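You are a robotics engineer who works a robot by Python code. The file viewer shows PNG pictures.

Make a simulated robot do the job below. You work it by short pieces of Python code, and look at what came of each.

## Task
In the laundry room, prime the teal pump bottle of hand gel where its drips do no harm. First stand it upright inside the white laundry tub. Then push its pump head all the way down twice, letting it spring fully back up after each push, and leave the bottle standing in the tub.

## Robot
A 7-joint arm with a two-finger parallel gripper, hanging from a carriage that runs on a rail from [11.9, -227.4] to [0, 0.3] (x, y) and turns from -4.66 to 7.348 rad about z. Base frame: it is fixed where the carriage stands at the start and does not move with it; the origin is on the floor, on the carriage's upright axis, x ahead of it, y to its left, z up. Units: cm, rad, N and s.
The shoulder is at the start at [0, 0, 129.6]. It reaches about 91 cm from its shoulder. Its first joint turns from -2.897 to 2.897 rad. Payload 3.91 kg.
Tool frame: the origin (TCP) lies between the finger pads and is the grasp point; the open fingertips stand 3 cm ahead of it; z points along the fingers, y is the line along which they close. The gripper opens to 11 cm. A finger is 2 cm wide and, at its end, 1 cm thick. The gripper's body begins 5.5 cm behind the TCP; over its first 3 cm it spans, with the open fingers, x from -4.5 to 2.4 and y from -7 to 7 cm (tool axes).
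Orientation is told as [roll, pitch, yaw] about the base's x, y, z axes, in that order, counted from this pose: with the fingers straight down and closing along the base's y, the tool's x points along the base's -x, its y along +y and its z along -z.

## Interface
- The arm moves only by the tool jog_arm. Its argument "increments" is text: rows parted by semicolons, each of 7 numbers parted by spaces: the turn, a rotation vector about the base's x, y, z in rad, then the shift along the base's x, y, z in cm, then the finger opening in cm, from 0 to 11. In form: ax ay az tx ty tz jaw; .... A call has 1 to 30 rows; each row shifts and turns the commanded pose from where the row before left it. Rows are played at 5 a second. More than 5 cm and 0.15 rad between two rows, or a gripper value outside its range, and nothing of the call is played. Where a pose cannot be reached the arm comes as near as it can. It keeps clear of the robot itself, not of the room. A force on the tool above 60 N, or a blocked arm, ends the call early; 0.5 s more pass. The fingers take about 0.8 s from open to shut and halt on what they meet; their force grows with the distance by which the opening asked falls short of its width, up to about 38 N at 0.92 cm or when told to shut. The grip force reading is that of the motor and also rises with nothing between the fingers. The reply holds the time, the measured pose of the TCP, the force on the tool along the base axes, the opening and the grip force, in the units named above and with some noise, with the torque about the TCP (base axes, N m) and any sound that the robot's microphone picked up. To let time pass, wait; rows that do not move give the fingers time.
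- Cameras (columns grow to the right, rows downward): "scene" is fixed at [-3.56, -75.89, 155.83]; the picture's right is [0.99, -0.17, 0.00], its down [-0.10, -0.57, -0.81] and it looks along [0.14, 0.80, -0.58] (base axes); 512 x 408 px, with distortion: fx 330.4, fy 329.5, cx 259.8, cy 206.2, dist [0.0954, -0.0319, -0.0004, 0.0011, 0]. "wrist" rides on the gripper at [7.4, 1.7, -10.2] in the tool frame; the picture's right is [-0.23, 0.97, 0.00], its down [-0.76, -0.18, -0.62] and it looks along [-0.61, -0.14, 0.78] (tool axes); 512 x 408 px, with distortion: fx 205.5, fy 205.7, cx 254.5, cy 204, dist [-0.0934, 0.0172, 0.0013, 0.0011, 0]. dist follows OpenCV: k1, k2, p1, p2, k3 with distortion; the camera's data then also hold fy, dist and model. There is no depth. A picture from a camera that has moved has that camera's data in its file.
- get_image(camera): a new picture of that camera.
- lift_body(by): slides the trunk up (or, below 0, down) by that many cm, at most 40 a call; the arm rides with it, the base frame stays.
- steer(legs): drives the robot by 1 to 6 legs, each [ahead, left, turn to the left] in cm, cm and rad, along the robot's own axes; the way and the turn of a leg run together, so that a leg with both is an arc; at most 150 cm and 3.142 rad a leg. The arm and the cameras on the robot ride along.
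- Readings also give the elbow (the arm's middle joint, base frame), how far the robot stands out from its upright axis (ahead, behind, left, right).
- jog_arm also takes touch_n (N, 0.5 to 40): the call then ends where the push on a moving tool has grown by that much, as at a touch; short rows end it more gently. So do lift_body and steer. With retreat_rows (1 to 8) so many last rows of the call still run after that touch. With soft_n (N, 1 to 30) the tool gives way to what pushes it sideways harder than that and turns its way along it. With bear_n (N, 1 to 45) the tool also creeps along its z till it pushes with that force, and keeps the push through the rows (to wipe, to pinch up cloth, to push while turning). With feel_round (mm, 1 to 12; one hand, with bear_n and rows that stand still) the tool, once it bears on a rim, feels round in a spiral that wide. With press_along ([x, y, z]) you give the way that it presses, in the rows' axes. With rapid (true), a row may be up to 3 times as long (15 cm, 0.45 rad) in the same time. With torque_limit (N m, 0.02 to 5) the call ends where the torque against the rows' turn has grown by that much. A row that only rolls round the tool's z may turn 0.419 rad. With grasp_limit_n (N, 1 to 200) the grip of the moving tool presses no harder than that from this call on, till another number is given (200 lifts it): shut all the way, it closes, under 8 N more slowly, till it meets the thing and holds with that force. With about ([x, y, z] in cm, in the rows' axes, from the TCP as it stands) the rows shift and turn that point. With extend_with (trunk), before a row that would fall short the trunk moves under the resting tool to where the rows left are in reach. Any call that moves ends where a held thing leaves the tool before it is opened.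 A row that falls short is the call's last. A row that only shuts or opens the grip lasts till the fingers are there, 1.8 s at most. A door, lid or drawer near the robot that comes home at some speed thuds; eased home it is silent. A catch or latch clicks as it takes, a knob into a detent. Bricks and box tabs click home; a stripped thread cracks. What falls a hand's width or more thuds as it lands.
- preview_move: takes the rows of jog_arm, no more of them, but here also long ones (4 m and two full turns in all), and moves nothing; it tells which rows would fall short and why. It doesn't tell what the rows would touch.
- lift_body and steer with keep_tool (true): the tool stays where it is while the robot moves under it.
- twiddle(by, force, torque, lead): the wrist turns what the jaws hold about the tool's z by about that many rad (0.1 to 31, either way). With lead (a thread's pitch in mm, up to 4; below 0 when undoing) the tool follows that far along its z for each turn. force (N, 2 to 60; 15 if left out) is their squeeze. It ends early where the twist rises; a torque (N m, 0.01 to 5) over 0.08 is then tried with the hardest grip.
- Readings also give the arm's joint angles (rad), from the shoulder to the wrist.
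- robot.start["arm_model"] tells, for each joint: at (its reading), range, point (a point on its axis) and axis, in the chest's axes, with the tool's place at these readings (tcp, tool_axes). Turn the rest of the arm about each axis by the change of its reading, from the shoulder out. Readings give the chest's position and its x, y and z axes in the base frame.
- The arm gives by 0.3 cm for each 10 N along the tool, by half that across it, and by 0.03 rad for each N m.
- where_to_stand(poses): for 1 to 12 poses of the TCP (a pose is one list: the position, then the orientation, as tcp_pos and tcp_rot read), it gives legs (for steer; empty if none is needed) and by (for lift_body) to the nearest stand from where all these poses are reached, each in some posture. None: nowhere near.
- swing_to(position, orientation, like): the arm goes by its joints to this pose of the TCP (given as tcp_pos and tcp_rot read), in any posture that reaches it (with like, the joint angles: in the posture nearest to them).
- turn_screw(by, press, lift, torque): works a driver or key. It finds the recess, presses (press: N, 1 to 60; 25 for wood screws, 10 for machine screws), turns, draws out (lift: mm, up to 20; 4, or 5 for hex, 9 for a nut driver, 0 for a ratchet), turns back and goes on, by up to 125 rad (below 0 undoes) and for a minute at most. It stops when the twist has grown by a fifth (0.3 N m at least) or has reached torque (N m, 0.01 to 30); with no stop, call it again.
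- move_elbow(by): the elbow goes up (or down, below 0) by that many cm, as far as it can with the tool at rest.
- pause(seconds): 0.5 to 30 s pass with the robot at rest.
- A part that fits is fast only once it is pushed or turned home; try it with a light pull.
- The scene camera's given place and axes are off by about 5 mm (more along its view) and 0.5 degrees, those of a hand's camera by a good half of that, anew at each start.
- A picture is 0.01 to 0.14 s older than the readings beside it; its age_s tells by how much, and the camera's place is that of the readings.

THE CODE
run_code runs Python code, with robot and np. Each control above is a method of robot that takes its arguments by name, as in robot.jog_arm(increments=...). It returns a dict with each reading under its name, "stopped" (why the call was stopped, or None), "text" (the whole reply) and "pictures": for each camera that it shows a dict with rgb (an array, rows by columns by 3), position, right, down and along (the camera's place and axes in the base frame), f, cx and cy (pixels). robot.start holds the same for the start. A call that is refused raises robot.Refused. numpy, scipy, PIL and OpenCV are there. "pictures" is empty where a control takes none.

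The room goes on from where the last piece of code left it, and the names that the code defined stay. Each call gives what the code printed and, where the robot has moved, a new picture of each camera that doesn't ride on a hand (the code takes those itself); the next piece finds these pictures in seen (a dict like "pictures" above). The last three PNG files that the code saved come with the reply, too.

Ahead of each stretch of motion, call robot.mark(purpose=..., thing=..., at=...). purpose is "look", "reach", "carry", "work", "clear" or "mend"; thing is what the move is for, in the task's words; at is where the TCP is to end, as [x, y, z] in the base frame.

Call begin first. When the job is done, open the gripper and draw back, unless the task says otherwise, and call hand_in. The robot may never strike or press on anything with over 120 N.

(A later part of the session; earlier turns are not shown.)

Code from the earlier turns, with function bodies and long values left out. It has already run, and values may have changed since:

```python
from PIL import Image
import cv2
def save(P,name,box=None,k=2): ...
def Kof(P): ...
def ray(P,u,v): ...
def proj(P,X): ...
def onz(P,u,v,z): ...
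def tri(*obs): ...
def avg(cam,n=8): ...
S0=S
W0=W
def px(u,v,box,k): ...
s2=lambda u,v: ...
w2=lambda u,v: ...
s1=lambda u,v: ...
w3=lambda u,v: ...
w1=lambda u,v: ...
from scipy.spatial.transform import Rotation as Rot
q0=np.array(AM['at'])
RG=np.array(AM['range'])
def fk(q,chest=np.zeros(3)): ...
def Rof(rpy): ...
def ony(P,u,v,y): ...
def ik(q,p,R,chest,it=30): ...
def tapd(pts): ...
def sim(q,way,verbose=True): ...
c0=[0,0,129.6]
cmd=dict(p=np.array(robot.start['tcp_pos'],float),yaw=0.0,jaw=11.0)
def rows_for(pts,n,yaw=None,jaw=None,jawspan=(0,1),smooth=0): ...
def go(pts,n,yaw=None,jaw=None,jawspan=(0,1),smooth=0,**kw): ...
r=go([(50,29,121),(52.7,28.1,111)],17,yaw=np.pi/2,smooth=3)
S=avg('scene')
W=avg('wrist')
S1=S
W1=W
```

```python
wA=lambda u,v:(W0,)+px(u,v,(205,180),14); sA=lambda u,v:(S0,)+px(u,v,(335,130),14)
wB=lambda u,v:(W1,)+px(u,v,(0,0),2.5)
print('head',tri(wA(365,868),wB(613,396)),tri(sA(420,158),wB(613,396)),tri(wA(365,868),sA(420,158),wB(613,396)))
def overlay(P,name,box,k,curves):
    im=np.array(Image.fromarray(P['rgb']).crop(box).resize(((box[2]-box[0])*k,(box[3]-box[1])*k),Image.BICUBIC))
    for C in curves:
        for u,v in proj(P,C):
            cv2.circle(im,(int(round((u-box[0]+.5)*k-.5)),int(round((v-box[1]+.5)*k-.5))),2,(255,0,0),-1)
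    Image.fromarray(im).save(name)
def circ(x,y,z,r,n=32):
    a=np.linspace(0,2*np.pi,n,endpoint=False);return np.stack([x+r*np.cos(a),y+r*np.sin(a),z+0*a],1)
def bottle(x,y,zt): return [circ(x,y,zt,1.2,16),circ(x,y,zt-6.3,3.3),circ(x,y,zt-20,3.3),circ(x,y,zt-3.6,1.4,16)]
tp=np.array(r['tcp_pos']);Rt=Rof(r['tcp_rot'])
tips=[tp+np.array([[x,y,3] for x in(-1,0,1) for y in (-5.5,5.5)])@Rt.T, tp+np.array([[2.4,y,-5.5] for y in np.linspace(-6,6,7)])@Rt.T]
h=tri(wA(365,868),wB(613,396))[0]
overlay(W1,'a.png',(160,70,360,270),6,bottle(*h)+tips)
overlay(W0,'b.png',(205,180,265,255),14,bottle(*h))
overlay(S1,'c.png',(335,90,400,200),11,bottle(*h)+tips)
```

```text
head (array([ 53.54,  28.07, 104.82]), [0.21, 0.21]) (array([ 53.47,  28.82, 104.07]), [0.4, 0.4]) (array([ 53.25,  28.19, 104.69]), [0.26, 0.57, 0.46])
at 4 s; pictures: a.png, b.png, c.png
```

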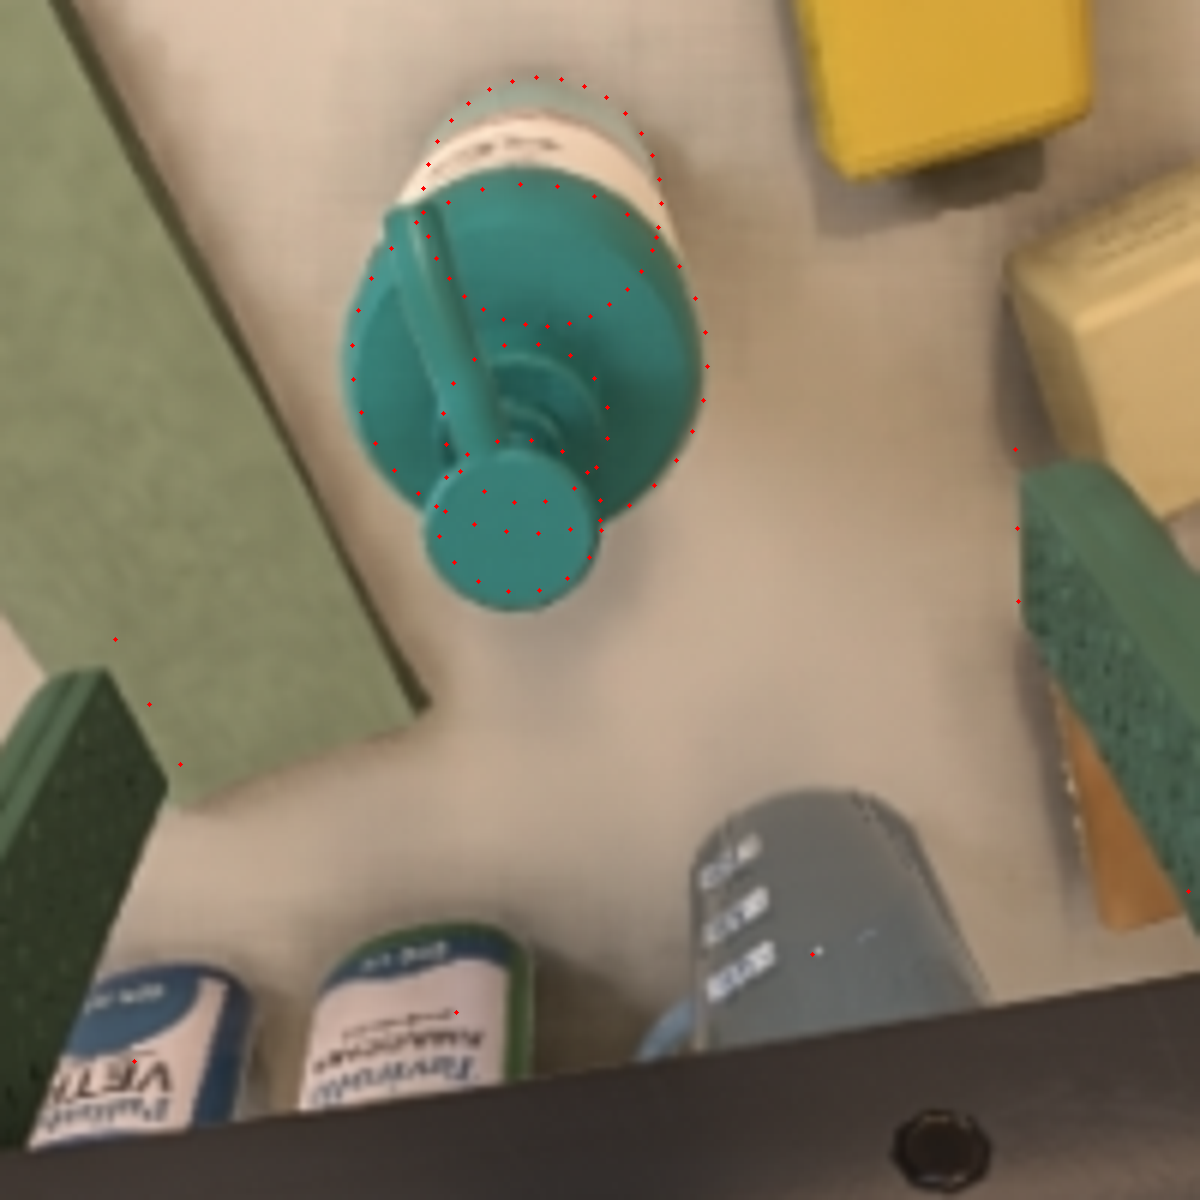

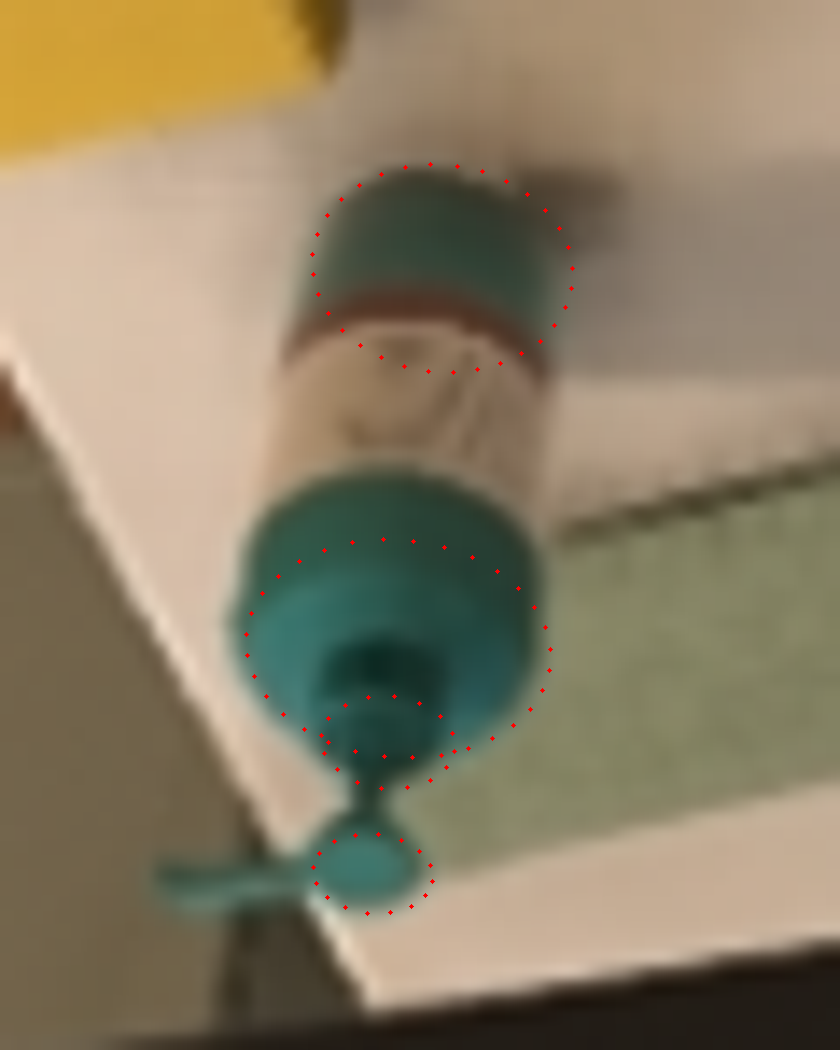

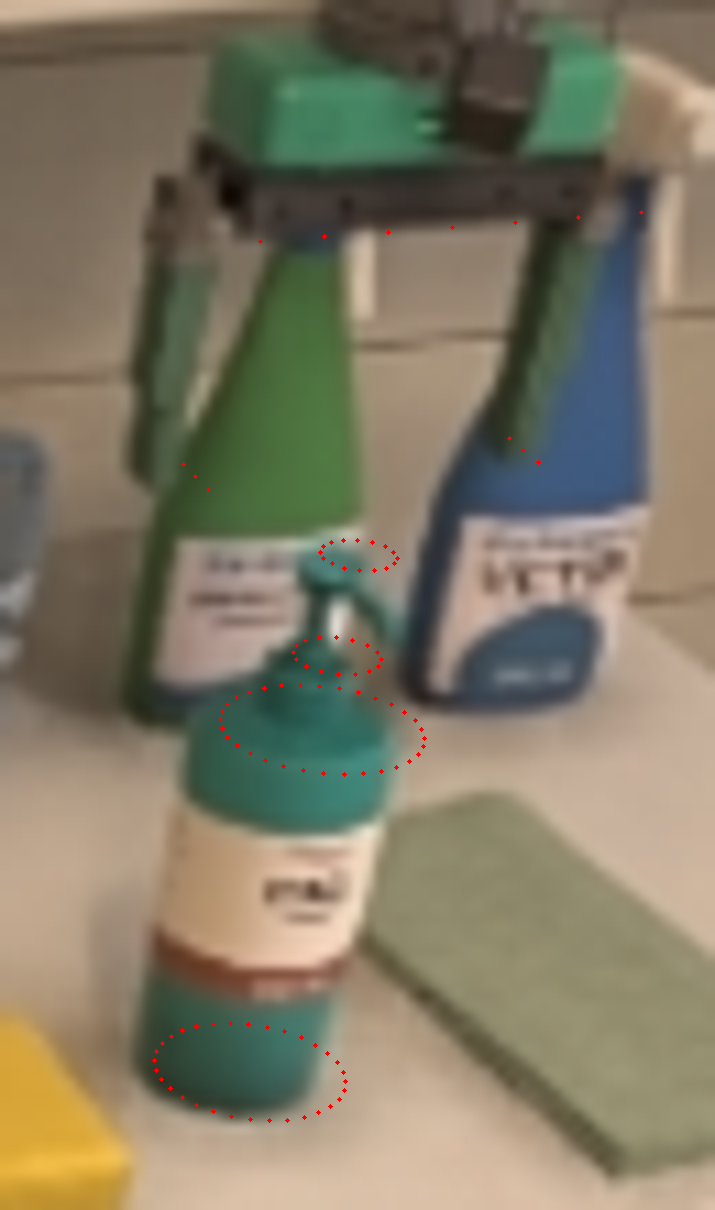

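```python
save(S0,'a.png',(250,130,460,225),7);save(W0,'b.png',(165,60,325,255),6);save(W1,'c.png',(30,0,512,220),3)
```

```text
at 4 s; pictures: a.png, b.png, c.png
```

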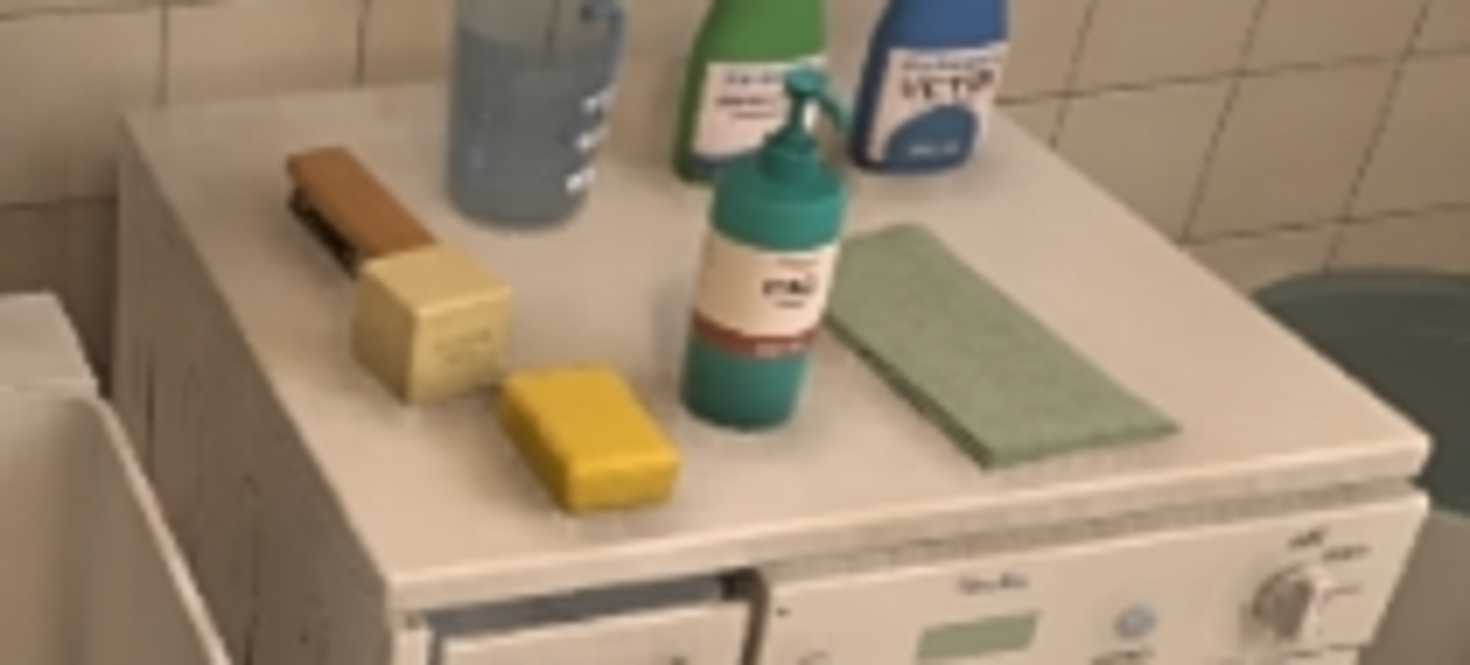

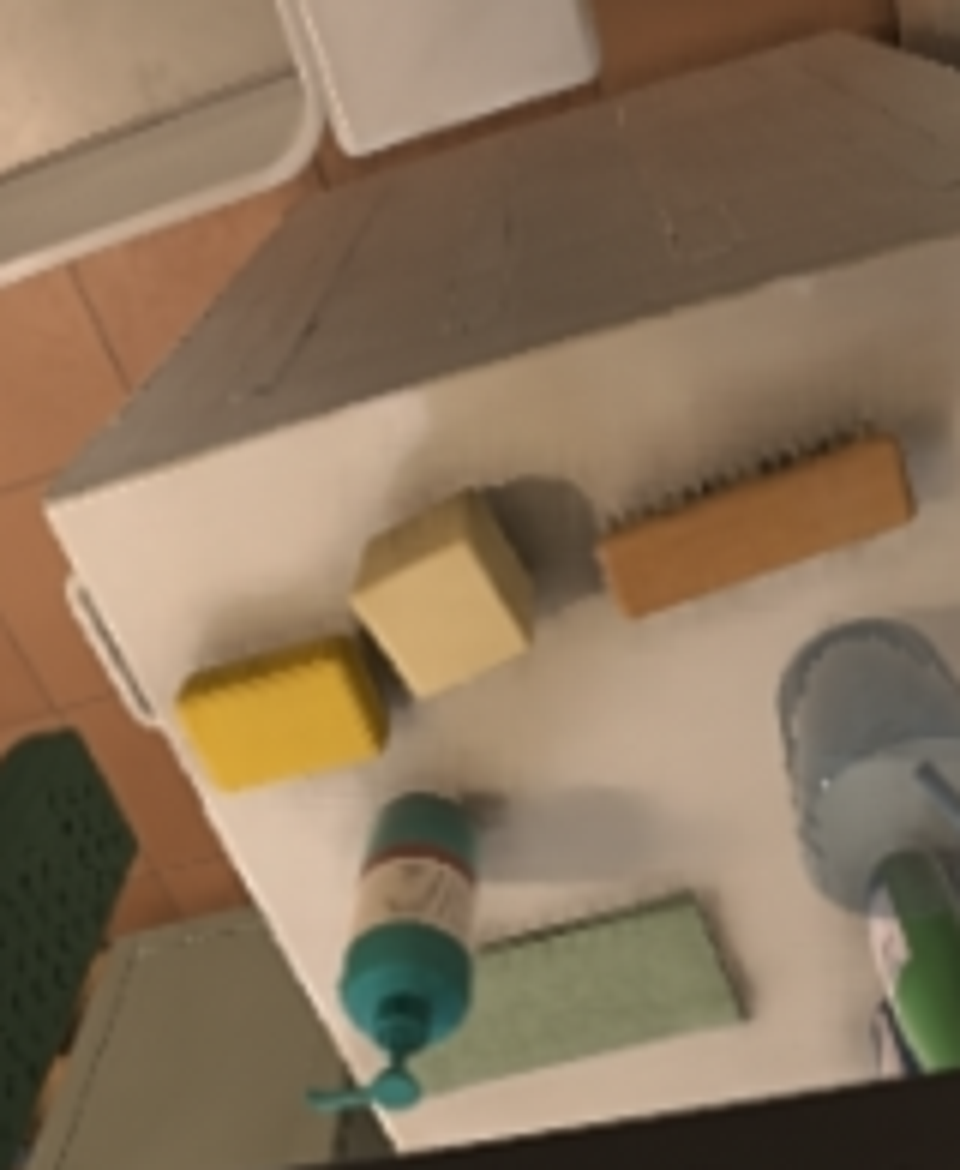

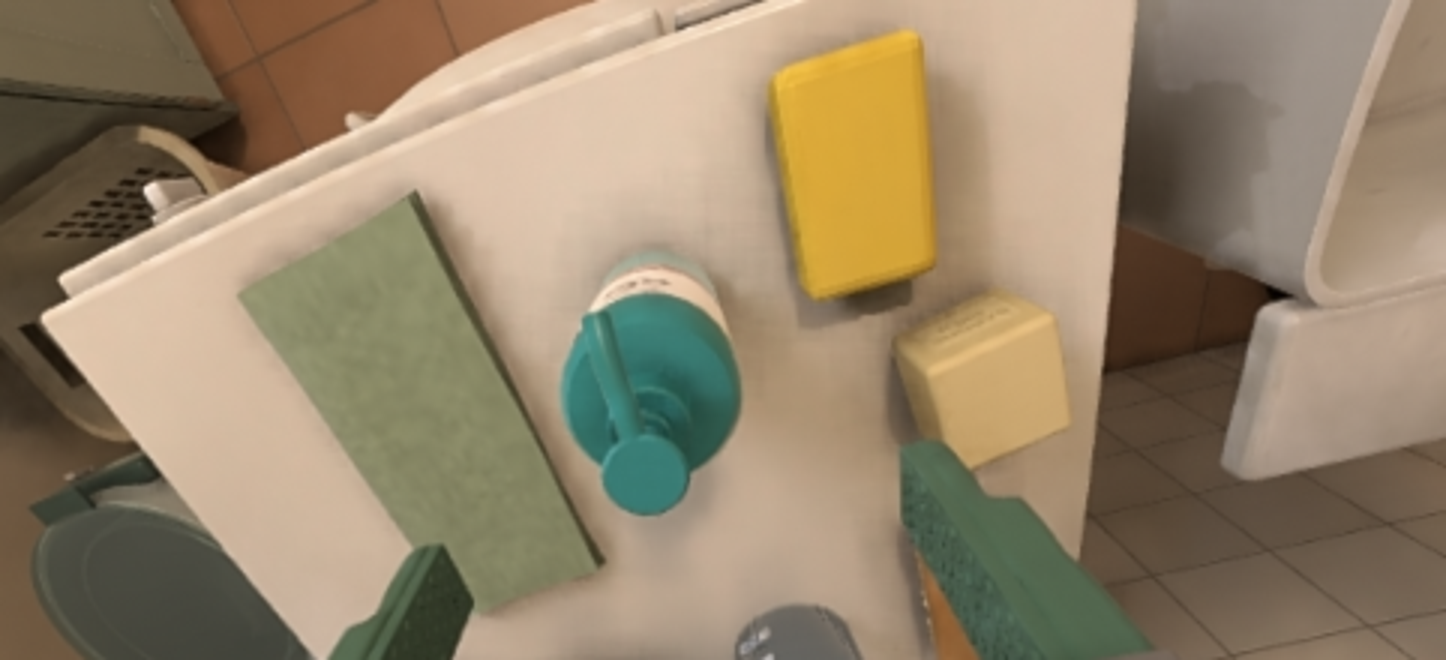

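```python
from scipy.optimize import least_squares
A=lambda u,v:(S0,)+px(u,v,(250,130),7);B=lambda u,v:(W0,)+px(u,v,(165,60),6);C=lambda u,v:(W1,)+px(u,v,(30,0),3)
D=lambda u,v:(W1,)+px(u,v,(160,70),6);E=lambda u,v:(S0,)+px(u,v,(335,90),11)
F=dict(head=[sA(420,156),wA(365,868),D(512,531)],
 clNL=[A(986,455),C(409,197)],clNR=[A(1182,426),C(238,296)],clFL=[B(690,902),C(598,571)],clFR=[A(916,221),B(742,1019),C(482,616)],
 wFR=[A(1431,436),C(40,318)],wFL=[A(386,579),B(45,507)],deck=[A(50,292),B(600,75),C(1240,481)],deckF=[B(350,160),C(1283,311)],
 soapA=[A(415,308),B(350,600),C(1053,317)],soapB=[A(511,287),B(418,699),C(924,379)],soapC=[A(359,263),B(468,548),C(1071,425)],
 sponge=[A(592,417),B(283,725),C(859,170)],wBL=[A(123,114),(W0,)+px(738,175,(0,0),2)])
def corr(P,c):
    M=np.stack([P['right'],P['down'],P['along']],1);Q=dict(P);Q['position']=P['position']+M@c[:3]
    M=M@Rot.from_rotvec(c[3:]).as_matrix();Q['right'],Q['down'],Q['along']=M.T;return Q
names=list(F);x0=np.r_[np.zeros(12),np.concatenate([tri(*F[n])[0] for n in names])]
fix=[(D(105,668),(1,-5.5,3),1.5),(D(168,785),(-1,-5.5,3),1.5),(D(1022,475),(1,5.5,3),1.5),(D(1022,625),(-1,5.5,3),1.5),(E(172,478),(0,5.5,3),.7),(E(498,450),(0,-5.5,3),.7)]
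def res(x):
    out=[x[:3]/.3,x[3:6]/.005,x[6:9]/.6,x[9:12]/.009]
    cc=lambda P:corr(P,x[6:12] if P is S0 else x[:6])
    for i,n in enumerate(names):
        for P,u,v in F[n]: out.append((proj(cc(P),x[12+3*i:15+3*i])[0]-[u,v])/(.25 if n=='head' else .5))
    for (P,u,v),t,s in fix: out.append((proj(cc(P),tp+Rt@np.array(t))[0]-[u,v])/s)
    return np.concatenate(out)
sol=least_squares(res,x0);x=sol.x;cw,cs=x[:6],x[6:12]
print(cw.round(3),cs.round(3),sol.cost, sol.fun[-12:].round(1))
sd=np.sqrt(np.diag(np.linalg.inv(sol.jac.T@sol.jac)))
for i,n in enumerate(names):print(n,x[12+3*i:15+3*i].round(2),sd[12+3*i:15+3*i].round(2))
h=x[12:15]
def bottle(x,y,zt): return [circ(x,y,zt,1.25,16),circ(x,y,zt-6.0,3.3),circ(x,y,zt-20,3.3),circ(x,y,zt-3.5,1.4,16)]
overlay(corr(W1,cw),'a.png',(200,70,300,190),8,bottle(*h))
overlay(corr(W0,cw),'b.png',(205,180,265,255),14,bottle(*h))
overlay(corr(S1,cs),'c.png',(335,90,400,200),11,bottle(*h)+tips)
```

```text
[ 0.06  -0.392  0.09  -0.005  0.002 -0.001] [ 0.995  0.164  0.407 -0.001  0.001 -0.007] 34.16263475374257 [-0.  -0.5  0.3  0.3 -1.2  0.1 -0.9  0.2 -0.4 -0.5  0.   0. ]
head [ 53.55  28.11 104.51] [0.06 0.07 0.13]
clNL [63.97 19.31 85.88] [0.15 0.1  0.28]
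clNR [75.69 20.93 85.36] [0.24 0.12 0.3 ]
clFL [61.38 42.8  86.07] [0.14 0.17 0.33]
clFR [71.04 44.47 86.39] [0.19 0.19 0.3 ]
wFR [88.55 18.45 84.97] [0.31 0.14 0.29]
wFL [29.46 15.14 84.56] [0.15 0.19 0.24]
deck [17.31 45.87 85.25] [0.13 0.13 0.21]
deckF [18.01 34.76 85.03] [0.14 0.13 0.21]
soapA [35.07 30.49 91.19] [0.1  0.09 0.17]
soapB [41.1  32.25 91.1 ] [0.09 0.09 0.19]
soapC [33.55 36.23 91.27] [0.1  0.1  0.18]
sponge [42.85 23.24 87.61] [0.1  0.09 0.21]
wBL [26.34 71.98 84.09] [0.19 0.29 0.49]
at 4 s; pictures: a.png, b.png, c.png
```

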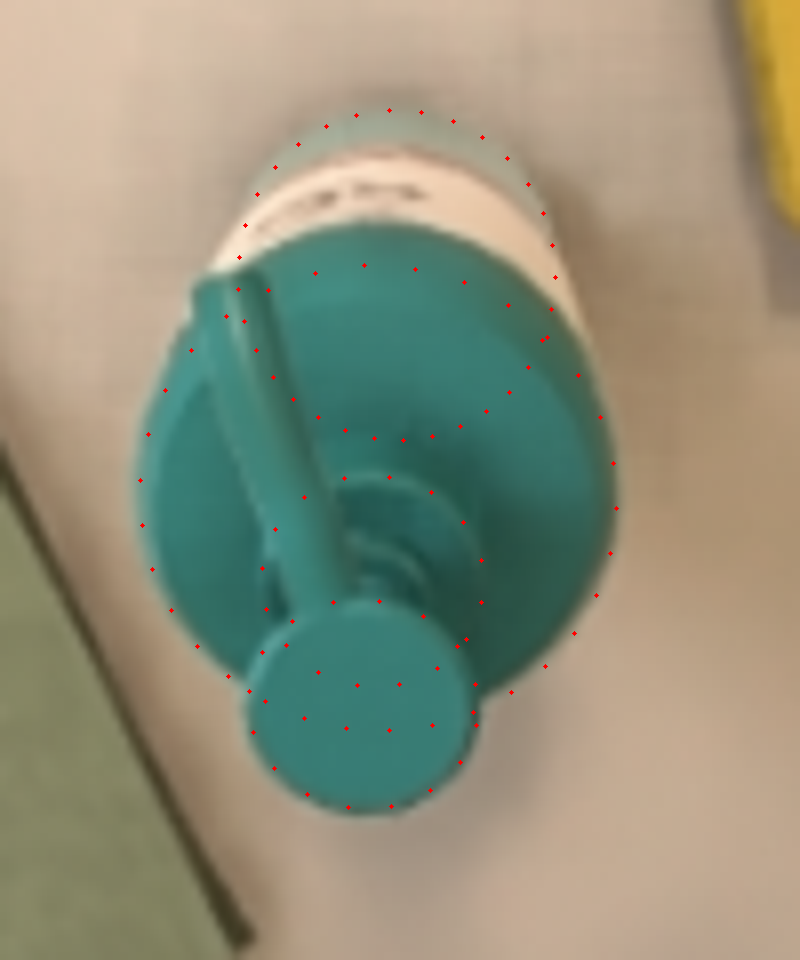

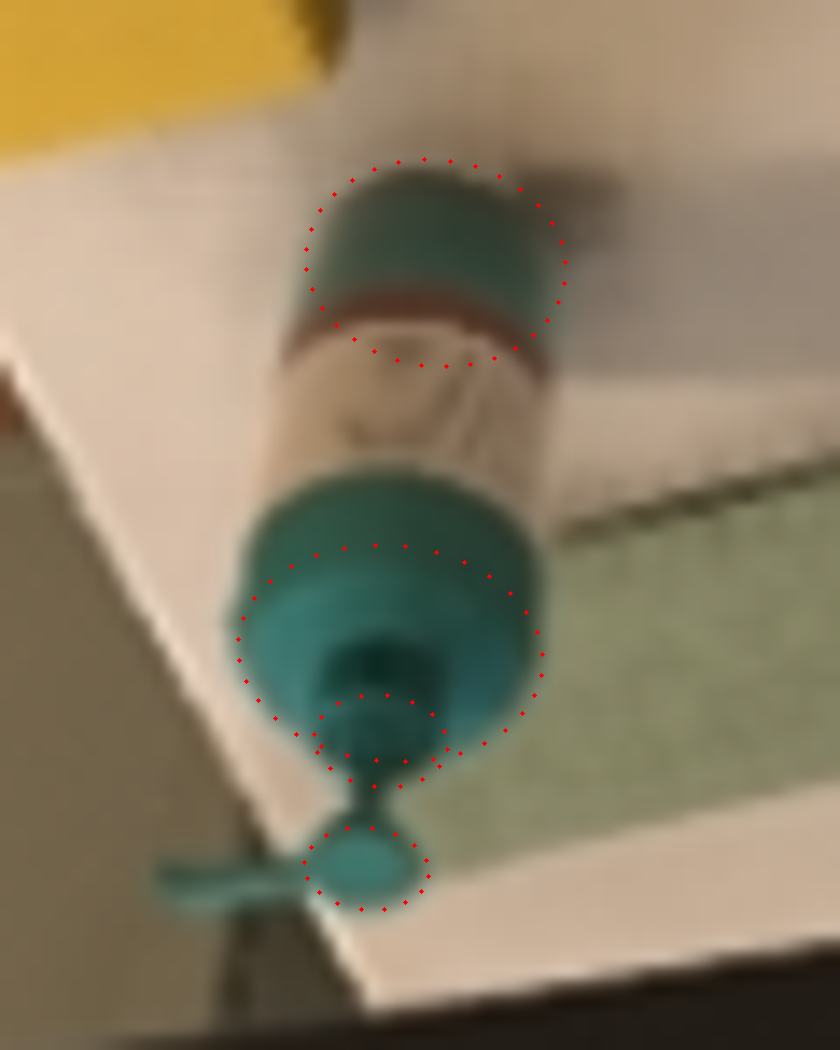

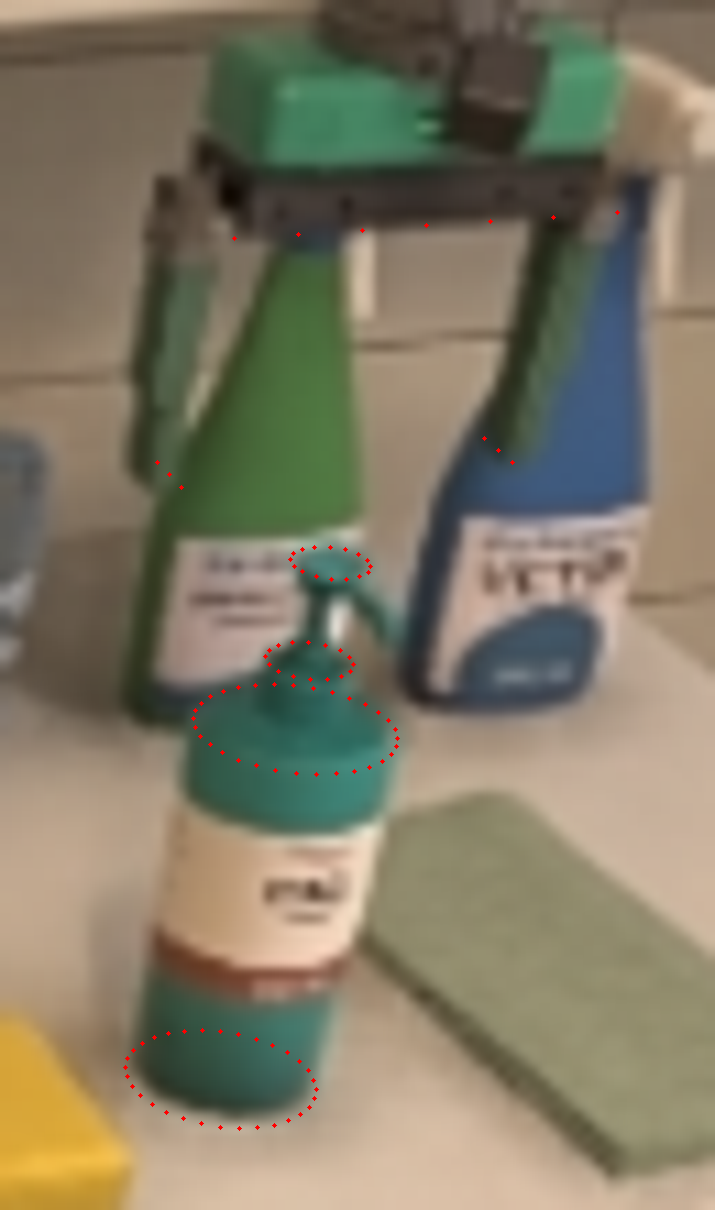

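```python
print(W1['position']-Rt@np.array([7.4,1.7,-10.2]))
robot.mark(purpose='reach',thing='teal pump bottle of hand gel',at=[53.55,28.1,99.7])
r=go([(53.4,28.17,106),(53.4,28.17,99.65)],9,jaw=8.4,smooth=2)
if not r['stopped'] and abs(r['contact_force'][2])<2.5:
    r=robot.jog_arm(increments='0 0 0 0 0 0 0; 0 0 0 0 0 0 0; 0 0 0 0 0 0 0',grasp_limit_n=28);cmd['jaw']=0;print(r['text'])
S=avg('scene');W=avg('wrist');S2=S;W2=W
save(W,'w.png',k=2);save(S,'s2.png',(330,100,400,200),10)
```

```text
[ 52.80028284  28.08527437 111.0666204 ]
clock: 6.1
tcp_pos: [53.27, 28.14, 99.41]
tcp_rot: [0.0, 0.002, 1.568]
contact_force: [0.1, -1.0, 0.6]
wrist_torque: [-0.04, -0.02, 0.0]
gripper_width: 8.37
grip_force: 0.0
joint angles: [-1.086, 1.552, 1.826, 1.248, -1.635, -1.325, -1.724]
elbow: [19.74, 29.65, 128.28]
joints allow a turn about the tool's z of: [4.712, -1.222]
trunk travel left (down, up): [-21.8, 36.2]
robot x, y, heading: [0.18, 0.42, -0.002]
stands out: [59.1, 9.6, 37.0, 9.6]
chest position: [-0.06, 0.05, 129.96]
chest axes: [[1.0, 0.0, 0.0], [0.0, 1.0, 0.0], [0.0, 0.0, 1.0]]
clock: 7.5
tcp_pos: [53.3, 28.16, 99.43]
tcp_rot: [-0.001, 0.002, 1.568]
contact_force: [1.6, -0.4, -0.4]
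mean force: [0.79, 0.12, -0.1]
wrist_torque: [-0.02, -0.07, 0.03]
gripper_width: 6.73
grip_force: 22.8
joint angles: [-1.087, 1.55, 1.824, 1.25, -1.635, -1.323, -1.726]
elbow: [19.76, 29.86, 128.17]
joints allow a turn about the tool's z of: [4.712, -1.222]
trunk travel left (down, up): [-21.8, 36.2]
robot x, y, heading: [0.18, 0.42, -0.002]
stands out: [59.0, 9.5, 37.0, 9.6]
chest position: [-0.04, 0.05, 129.96]
chest axes: [[1.0, 0.0, 0.0002], [0.0, 1.0, 0.0], [-0.0002, 0.0, 1.0]]
at 8 s; pictures: scene, w.png, s2.png
```

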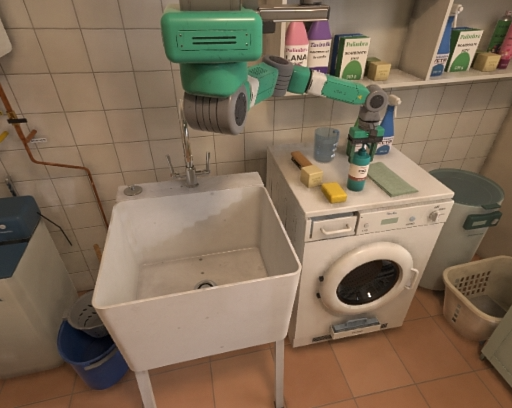

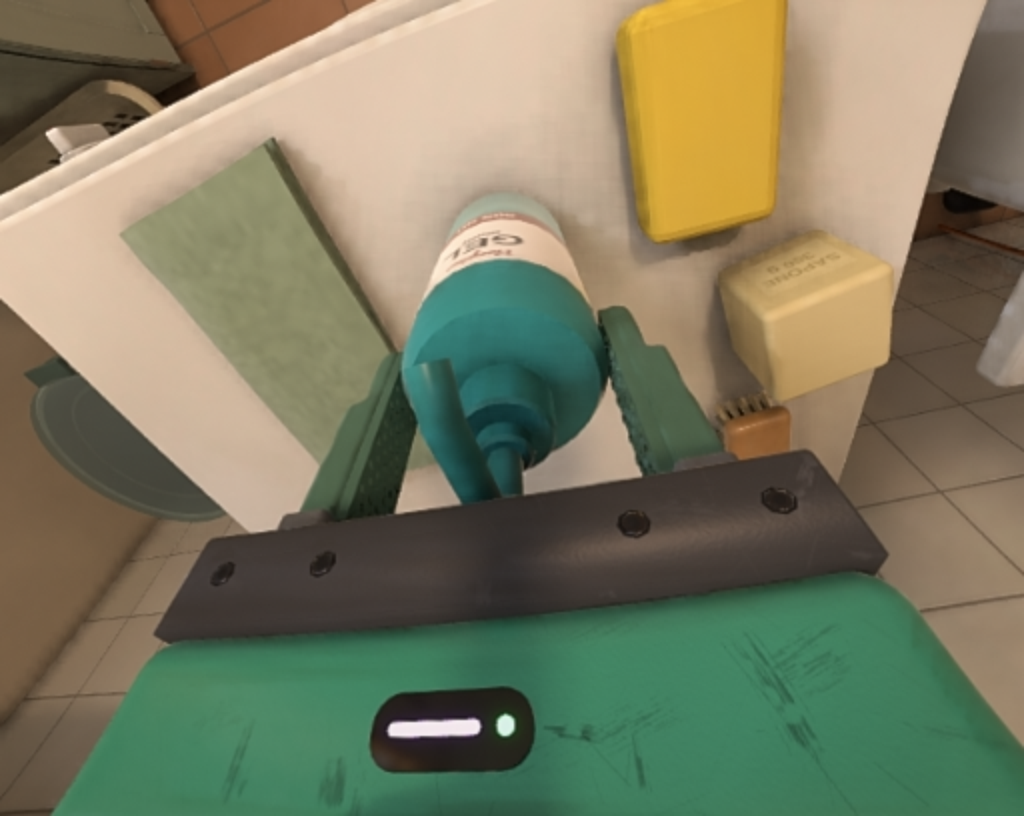

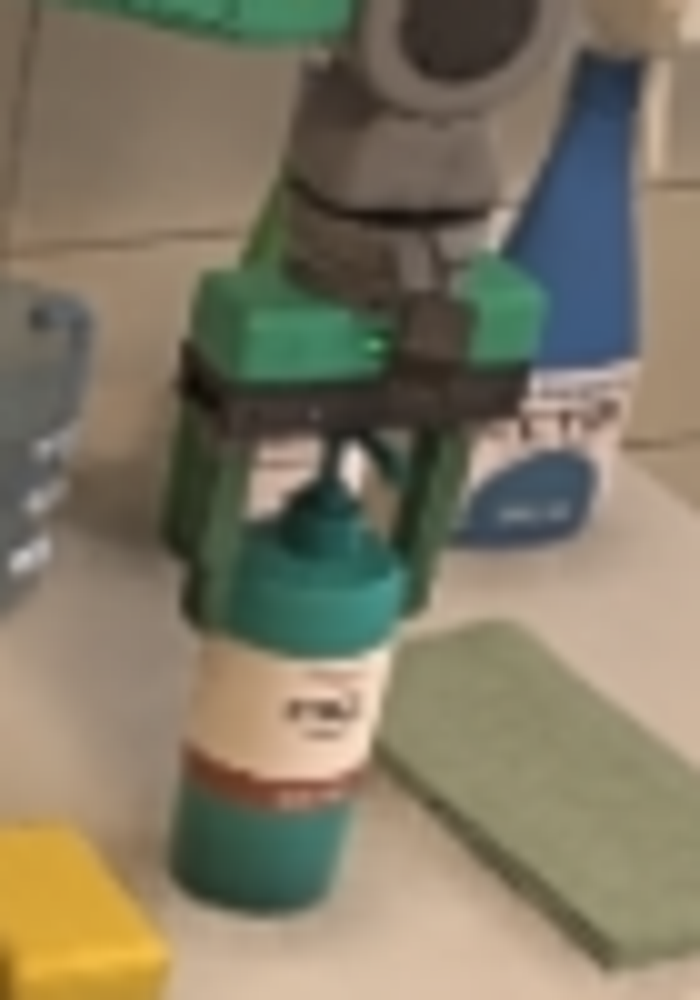

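```python
robot.mark(purpose='carry',thing='teal pump bottle of hand gel',at=[5,11,70.3])
r=go([(53.4,28.17,107.5),(35,21.7,107.5)],13,smooth=3)
if not r['stopped'] and r['gripper_width']>6.3:
    r=robot.steer(legs=[[1.78,-34,0]],keep_tool=True);print(r['text'])
S=avg('scene');W=avg('wrist');S3=S;W3=W
save(W,'w.png',k=2);save(S,'s.png',k=2)
```

```text
clock: 10.5
tcp_pos: [35.04, 21.53, 107.54]
tcp_rot: [0.001, 0.002, 1.57]
contact_force: [0.7, 0.1, -5.3]
wrist_torque: [-0.02, -0.01, -0.01]
gripper_width: 6.73
grip_force: 22.1
joint angles: [-1.562, 1.763, 1.731, 2.103, -1.66, -1.337, -2.084]
elbow: [3.9, 34.92, 135.54]
joints allow a turn about the tool's z of: [5.061, -0.873]
trunk travel left (down, up): [-21.8, 36.2]
robot x, y, heading: [0.18, 0.42, -0.002]
stands out: [40.6, 9.4, 42.5, 9.4]
chest position: [0.0, -0.07, 129.51]
chest axes: [[1.0, 0.0, -0.0003], [0.0, 1.0, -0.0002], [0.0003, 0.0002, 1.0]]
clock: 17.9
tcp_pos: [34.88, 22.22, 107.65]
tcp_rot: [0.002, 0.001, 1.572]
contact_force: [0.0, -0.1, -4.9]
wrist_torque: [-0.01, 0.0, 0.0]
gripper_width: 6.73
grip_force: 23.1
joint angles: [-1.517, 1.649, 1.765, 1.004, -1.744, -1.454, -1.04]
elbow: [7.15, 1.7, 131.74]
trunk travel left (down, up): [-21.7, 36.3]
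robot x, y, heading: [1.72, -33.38, 0.005]
stands out: [38.9, 9.4, 61.0, 9.4]
chest position: [1.78, -33.56, 129.46]
chest axes: [[1.0, 0.003, -0.0002], [-0.003, 1.0, -0.0004], [0.0002, 0.0004, 1.0]]
at 18 s; pictures: scene, w.png, s.png
```

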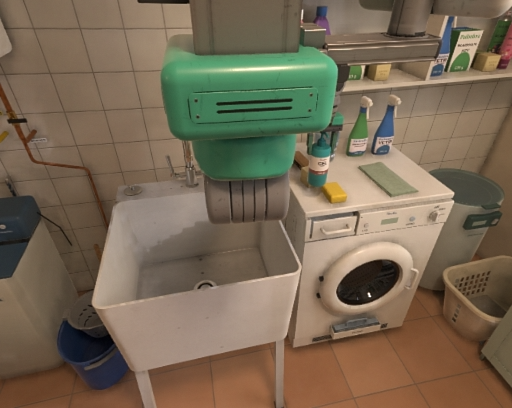

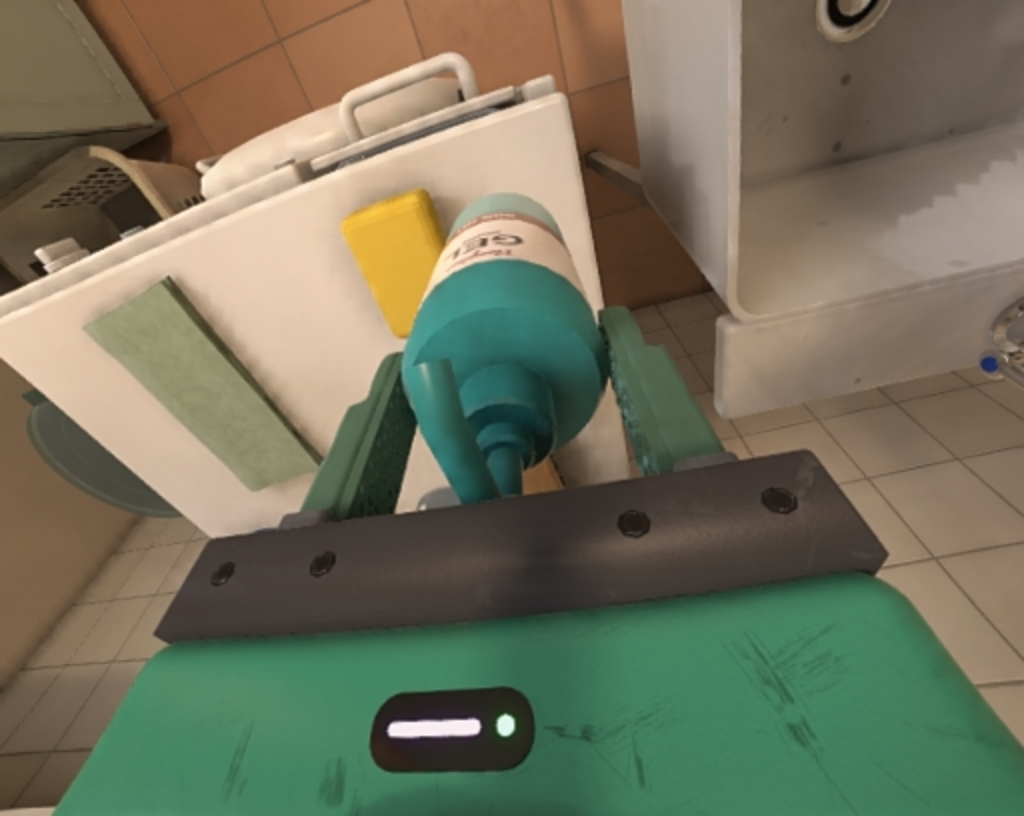

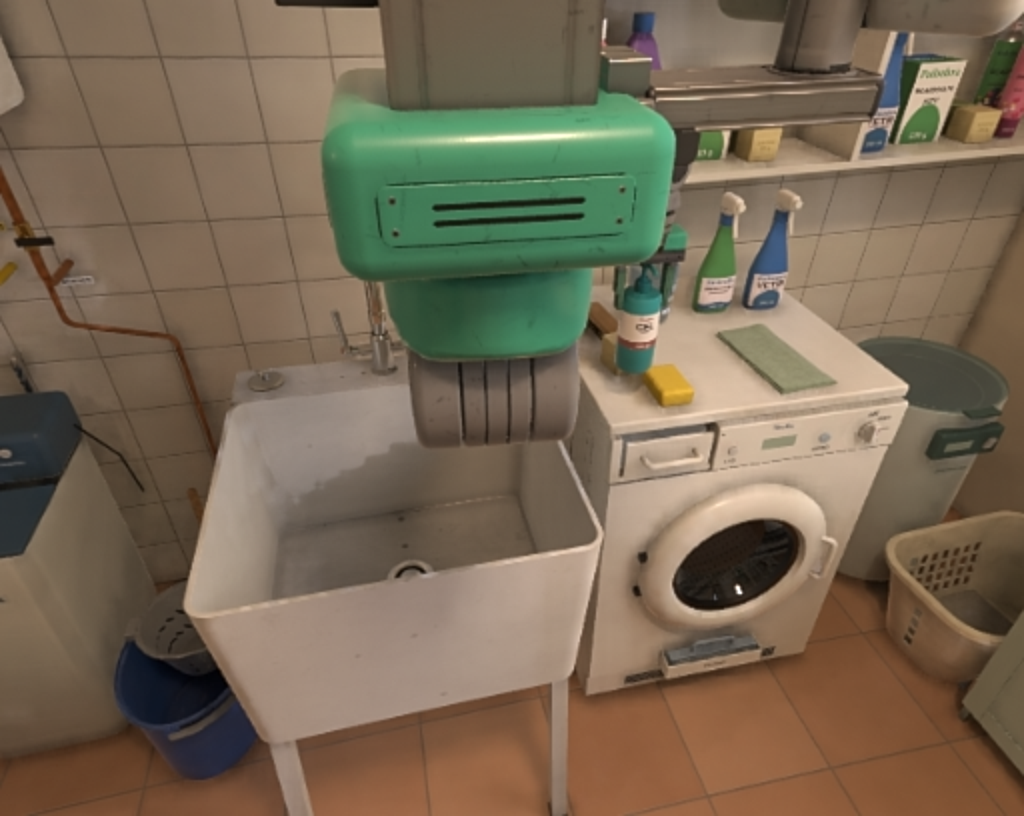

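```python
Sc=corr(S0,cs);W3c=corr(W3,cw);W0c=corr(W0,cw)
a=lambda u,v:(Sc,)+px(u,v,(80,60),5);b=lambda u,v:(W3c,)+px(u,v,(0,0),2);c=lambda u,v:(W0c,)+px(u,v,(0,0),4)
print(tri(a(612,1065),b(846,79)),tri(a(603,997),b(837,147)))
print('drain',tri(a(627,1140),b(850,1),c(580,30)))
print('floor right edge',onz(*c(512,417),55.5),onz(*c(855,288),55.5),'rim',onz(*c(400,517),85.3),onz(*c(800,365),85.3))
cmd['p']=np.array([34.9,22.25,107.6])
ch=r['chest position']
sim(np.array(r['joint angles']),[(tuple(cmd['p']),1.57,ch),((5.5,11,104),1.57,ch),((5.5,11,90),1.57,ch),((5.5,11,70),1.57,ch)])
rows,new=rows_for([(5.5,11,107),(5.5,11,88),(5.5,11,72.5)],22,smooth=3)
print((cmd['p']+np.cumsum([[float(v) for v in s.split()[3:6]] for s in rows.split(';')],0)).round(1))
print(robot.preview_move(increments=rows+'; 0 0 0 0 0 -4 0')['text'])
```

```text
(array([-9.6 , 20.59, 54.63]), [0.17, 0.17]) (array([-10.16,  28.59,  54.55]), [0.15, 0.15])
drain (array([-8.5 , 12.45, 54.75]), [0.09, 0.44, 0.4])
floor right edge [17.32837476 -9.88570058 55.5       ] [15.60250535 28.14046163 55.5       ] rim [19.22092269 -3.55656321 85.3       ] [17.65066774 28.8773463  85.3       ]
(5.5, 11, 104) q [-2.41  1.74  1.83  1.97 -1.63 -1.27 -1.09] elbow [-22.  -7. 134.] tap 9.8 err 0.0
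(5.5, 11, 90) q [-2.34  1.52  2.05  1.83 -1.39 -1.12 -1.12] elbow [-20.  -6. 126.] tap 8.8 err 0.0001
(5.5, 11, 70) q [-2.19  1.16  2.23  1.35 -1.22 -0.88 -1.  ] elbow [-14.  -6. 113.] tap 8.9 err 0.0
[[ 34.6  22.1 107.6]
 [ 33.8  21.8 107.6]
 [ 32.4  21.3 107.5]
 [ 30.4  20.5 107.5]
 [ 27.8  19.5 107.5]
 [ 24.7  18.4 107.4]
 [ 21.   16.9 107.3]
 [ 17.3  15.5 107.1]
 [ 13.6  14.1 106.5]
 [ 10.1  12.8 105.3]
 [  7.2  11.6 102.9]
 [  5.6  11.1  99.3]
 [  5.5  11.   95.3]
 [  5.5  11.   91.3]
 [  5.5  11.   87.3]
 [  5.5  11.   83.4]
 [  5.5  11.   80.1]
 [  5.5  11.   77.3]
 [  5.5  11.   75.2]
 [  5.5  11.   73.7]
 [  5.5  11.   72.8]
 [  5.5  11.   72.5]]
every row is in reach
at 18 s; pictures: scene
```

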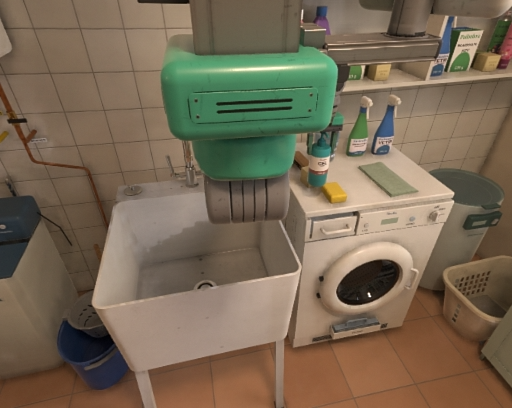

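```python
robot.mark(purpose='carry',thing='teal pump bottle of hand gel',at=[5.5,12,69.2])
r=go([(5.5,12,107),(5.5,12,88),(5.5,12,71.3)],24,smooth=3)
if not r['stopped']:
    r=robot.jog_arm(increments='; '.join(['0 0 0 0 0 -0.25 0']*15),touch_n=3.5);print(r['text'])
S=avg('scene');W=avg('wrist');S4=S;W4=W
save(W,'w.png',k=2);save(S,'s.png',(190,190,310,310),8)
```

```text
clock: 23.3
tcp_pos: [5.71, 11.82, 71.31]
tcp_rot: [0.002, 0.001, 1.572]
contact_force: [0.2, -0.4, -3.9]
wrist_torque: [-0.02, -0.03, 0.0]
gripper_width: 6.73
grip_force: 22.2
joint angles: [-2.189, 1.18, 2.197, 1.358, -1.239, -0.916, -0.981]
elbow: [-14.63, -6.05, 114.08]
joints allow a turn about the tool's z of: [4.014, -2.618]
trunk travel left (down, up): [-21.7, 36.3]
robot x, y, heading: [1.72, -33.38, 0.005]
stands out: [31.7, 24.2, 51.1, 9.9]
chest position: [1.81, -33.55, 129.47]
chest axes: [[1.0, 0.003, 0.0], [-0.003, 1.0, -0.0003], [0.0, 0.0003, 1.0]]
clock: 25.5
tcp_pos: [5.45, 11.96, 69.59]
tcp_rot: [0.002, 0.001, 1.572]
contact_force: [-0.1, -1.5, -5.6]
wrist_torque: [-0.01, 0.0, 0.0]
gripper_width: 6.73
grip_force: 22.5
joint angles: [-2.176, 1.14, 2.199, 1.299, -1.234, -0.895, -0.953]
elbow: [-13.79, -6.14, 112.57]
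joints allow a turn about the tool's z of: [4.014, -2.618]
trunk travel left (down, up): [-21.7, 36.3]
robot x, y, heading: [1.72, -33.38, 0.005]
stands out: [31.7, 23.5, 51.1, 9.9]
chest position: [1.8, -33.54, 129.46]
chest axes: [[1.0, 0.003, 0.0], [-0.003, 1.0, -0.0002], [0.0, 0.0002, 1.0]]
stopped in row 9: the force on the tool changed by as much as was asked; the commanded pose now lies on the row's line, as far along as the tool got
at 26 s; pictures: scene, w.png, s.png
```

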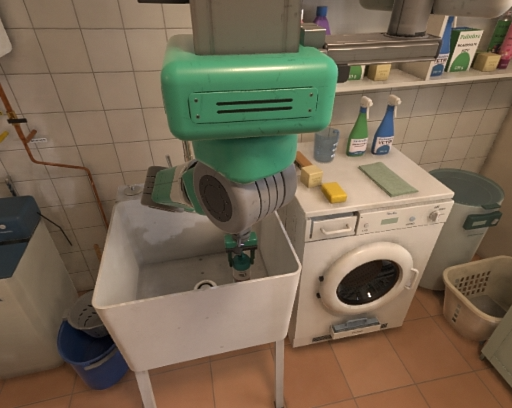

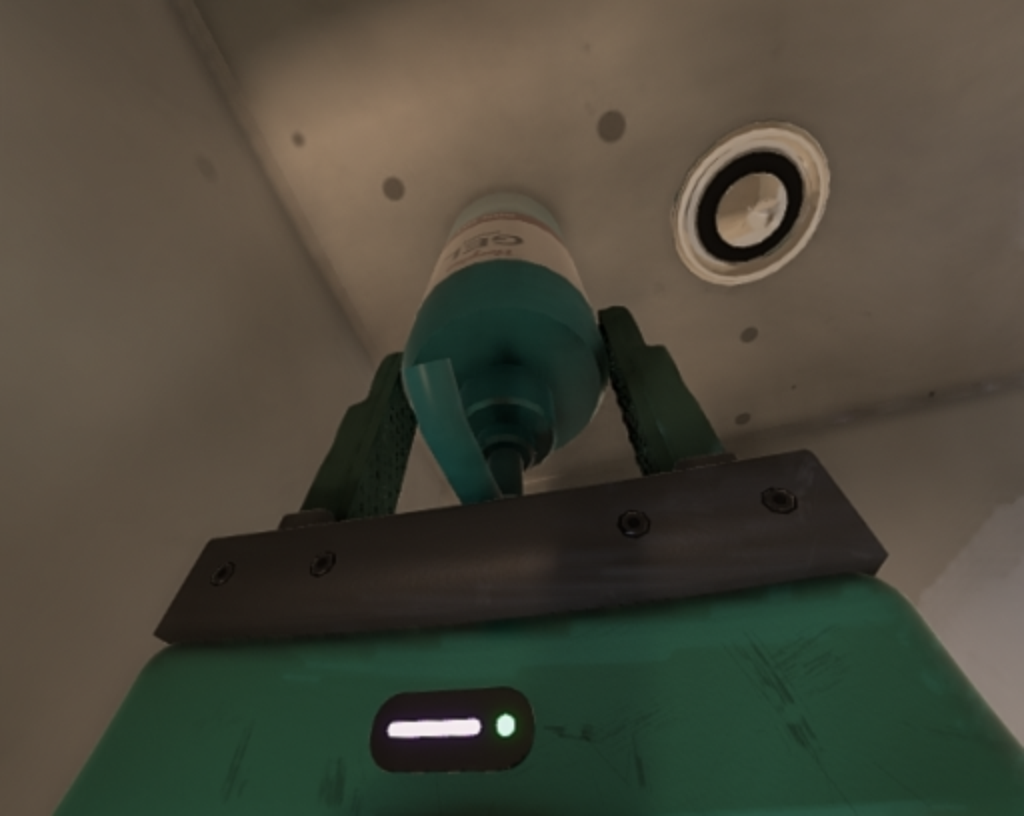

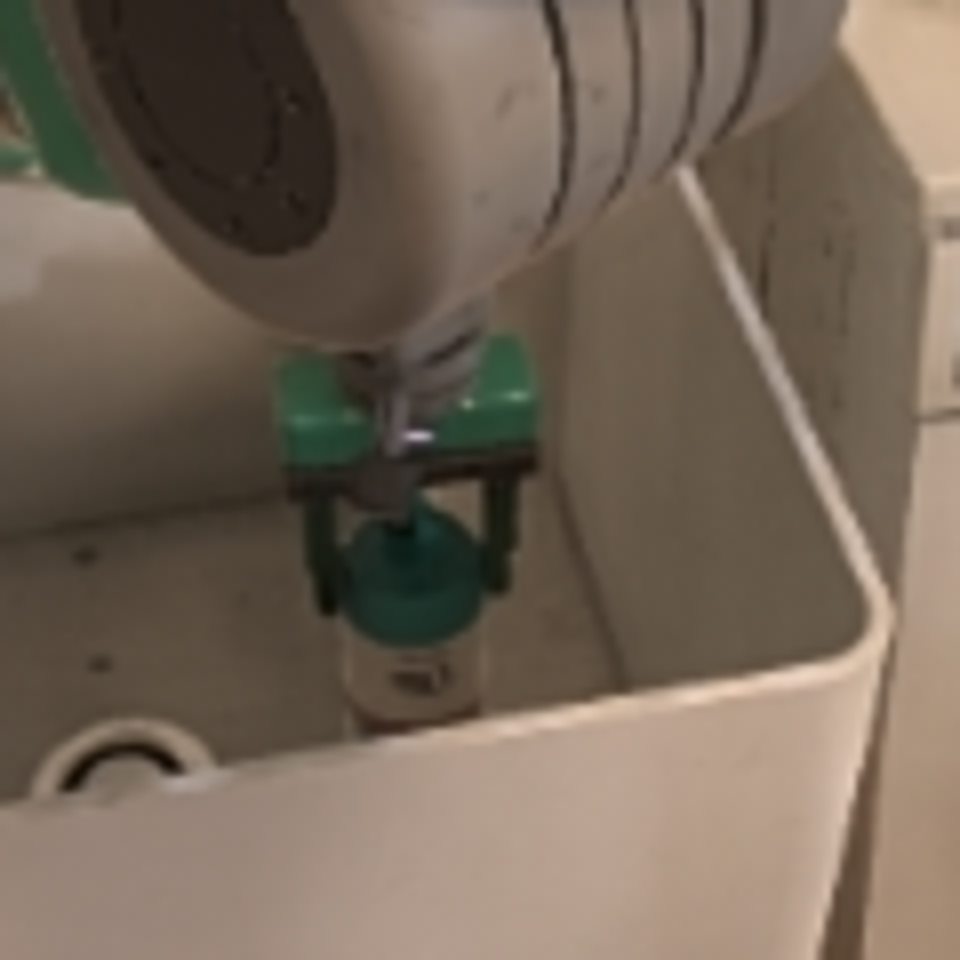

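```python
r=robot.jog_arm(increments='0 0 0 0 0 -0.1 0; 0 0 0 0 0 -0.1 0; 0 0 0 0 0 0 0; 0 0 0 0 0 0 0; 0 0 0 0 0 0 0');print(r['text'])
```

```text
clock: 26.6
tcp_pos: [5.69, 12.01, 69.58]
tcp_rot: [0.004, 0.003, 1.572]
contact_force: [1.1, -0.1, 0.0]
mean force: [-0.26, -0.54, -0.26]
wrist_torque: [-0.01, 0.14, -0.02]
gripper_width: 6.73
grip_force: 21.9
joint angles: [-2.169, 1.138, 2.196, 1.293, -1.234, -0.899, -0.955]
elbow: [-13.45, -5.96, 112.4]
joints allow a turn about the tool's z of: [4.014, -2.618]
trunk travel left (down, up): [-21.7, 36.3]
robot x, y, heading: [1.72, -33.39, 0.005]
stands out: [31.7, 23.3, 51.2, 9.9]
chest position: [1.81, -33.54, 129.48]
chest axes: [[1.0, 0.003, 0.0], [-0.003, 1.0, -0.0001], [0.0, 0.0001, 1.0]]
at 27 s; pictures: scene
```

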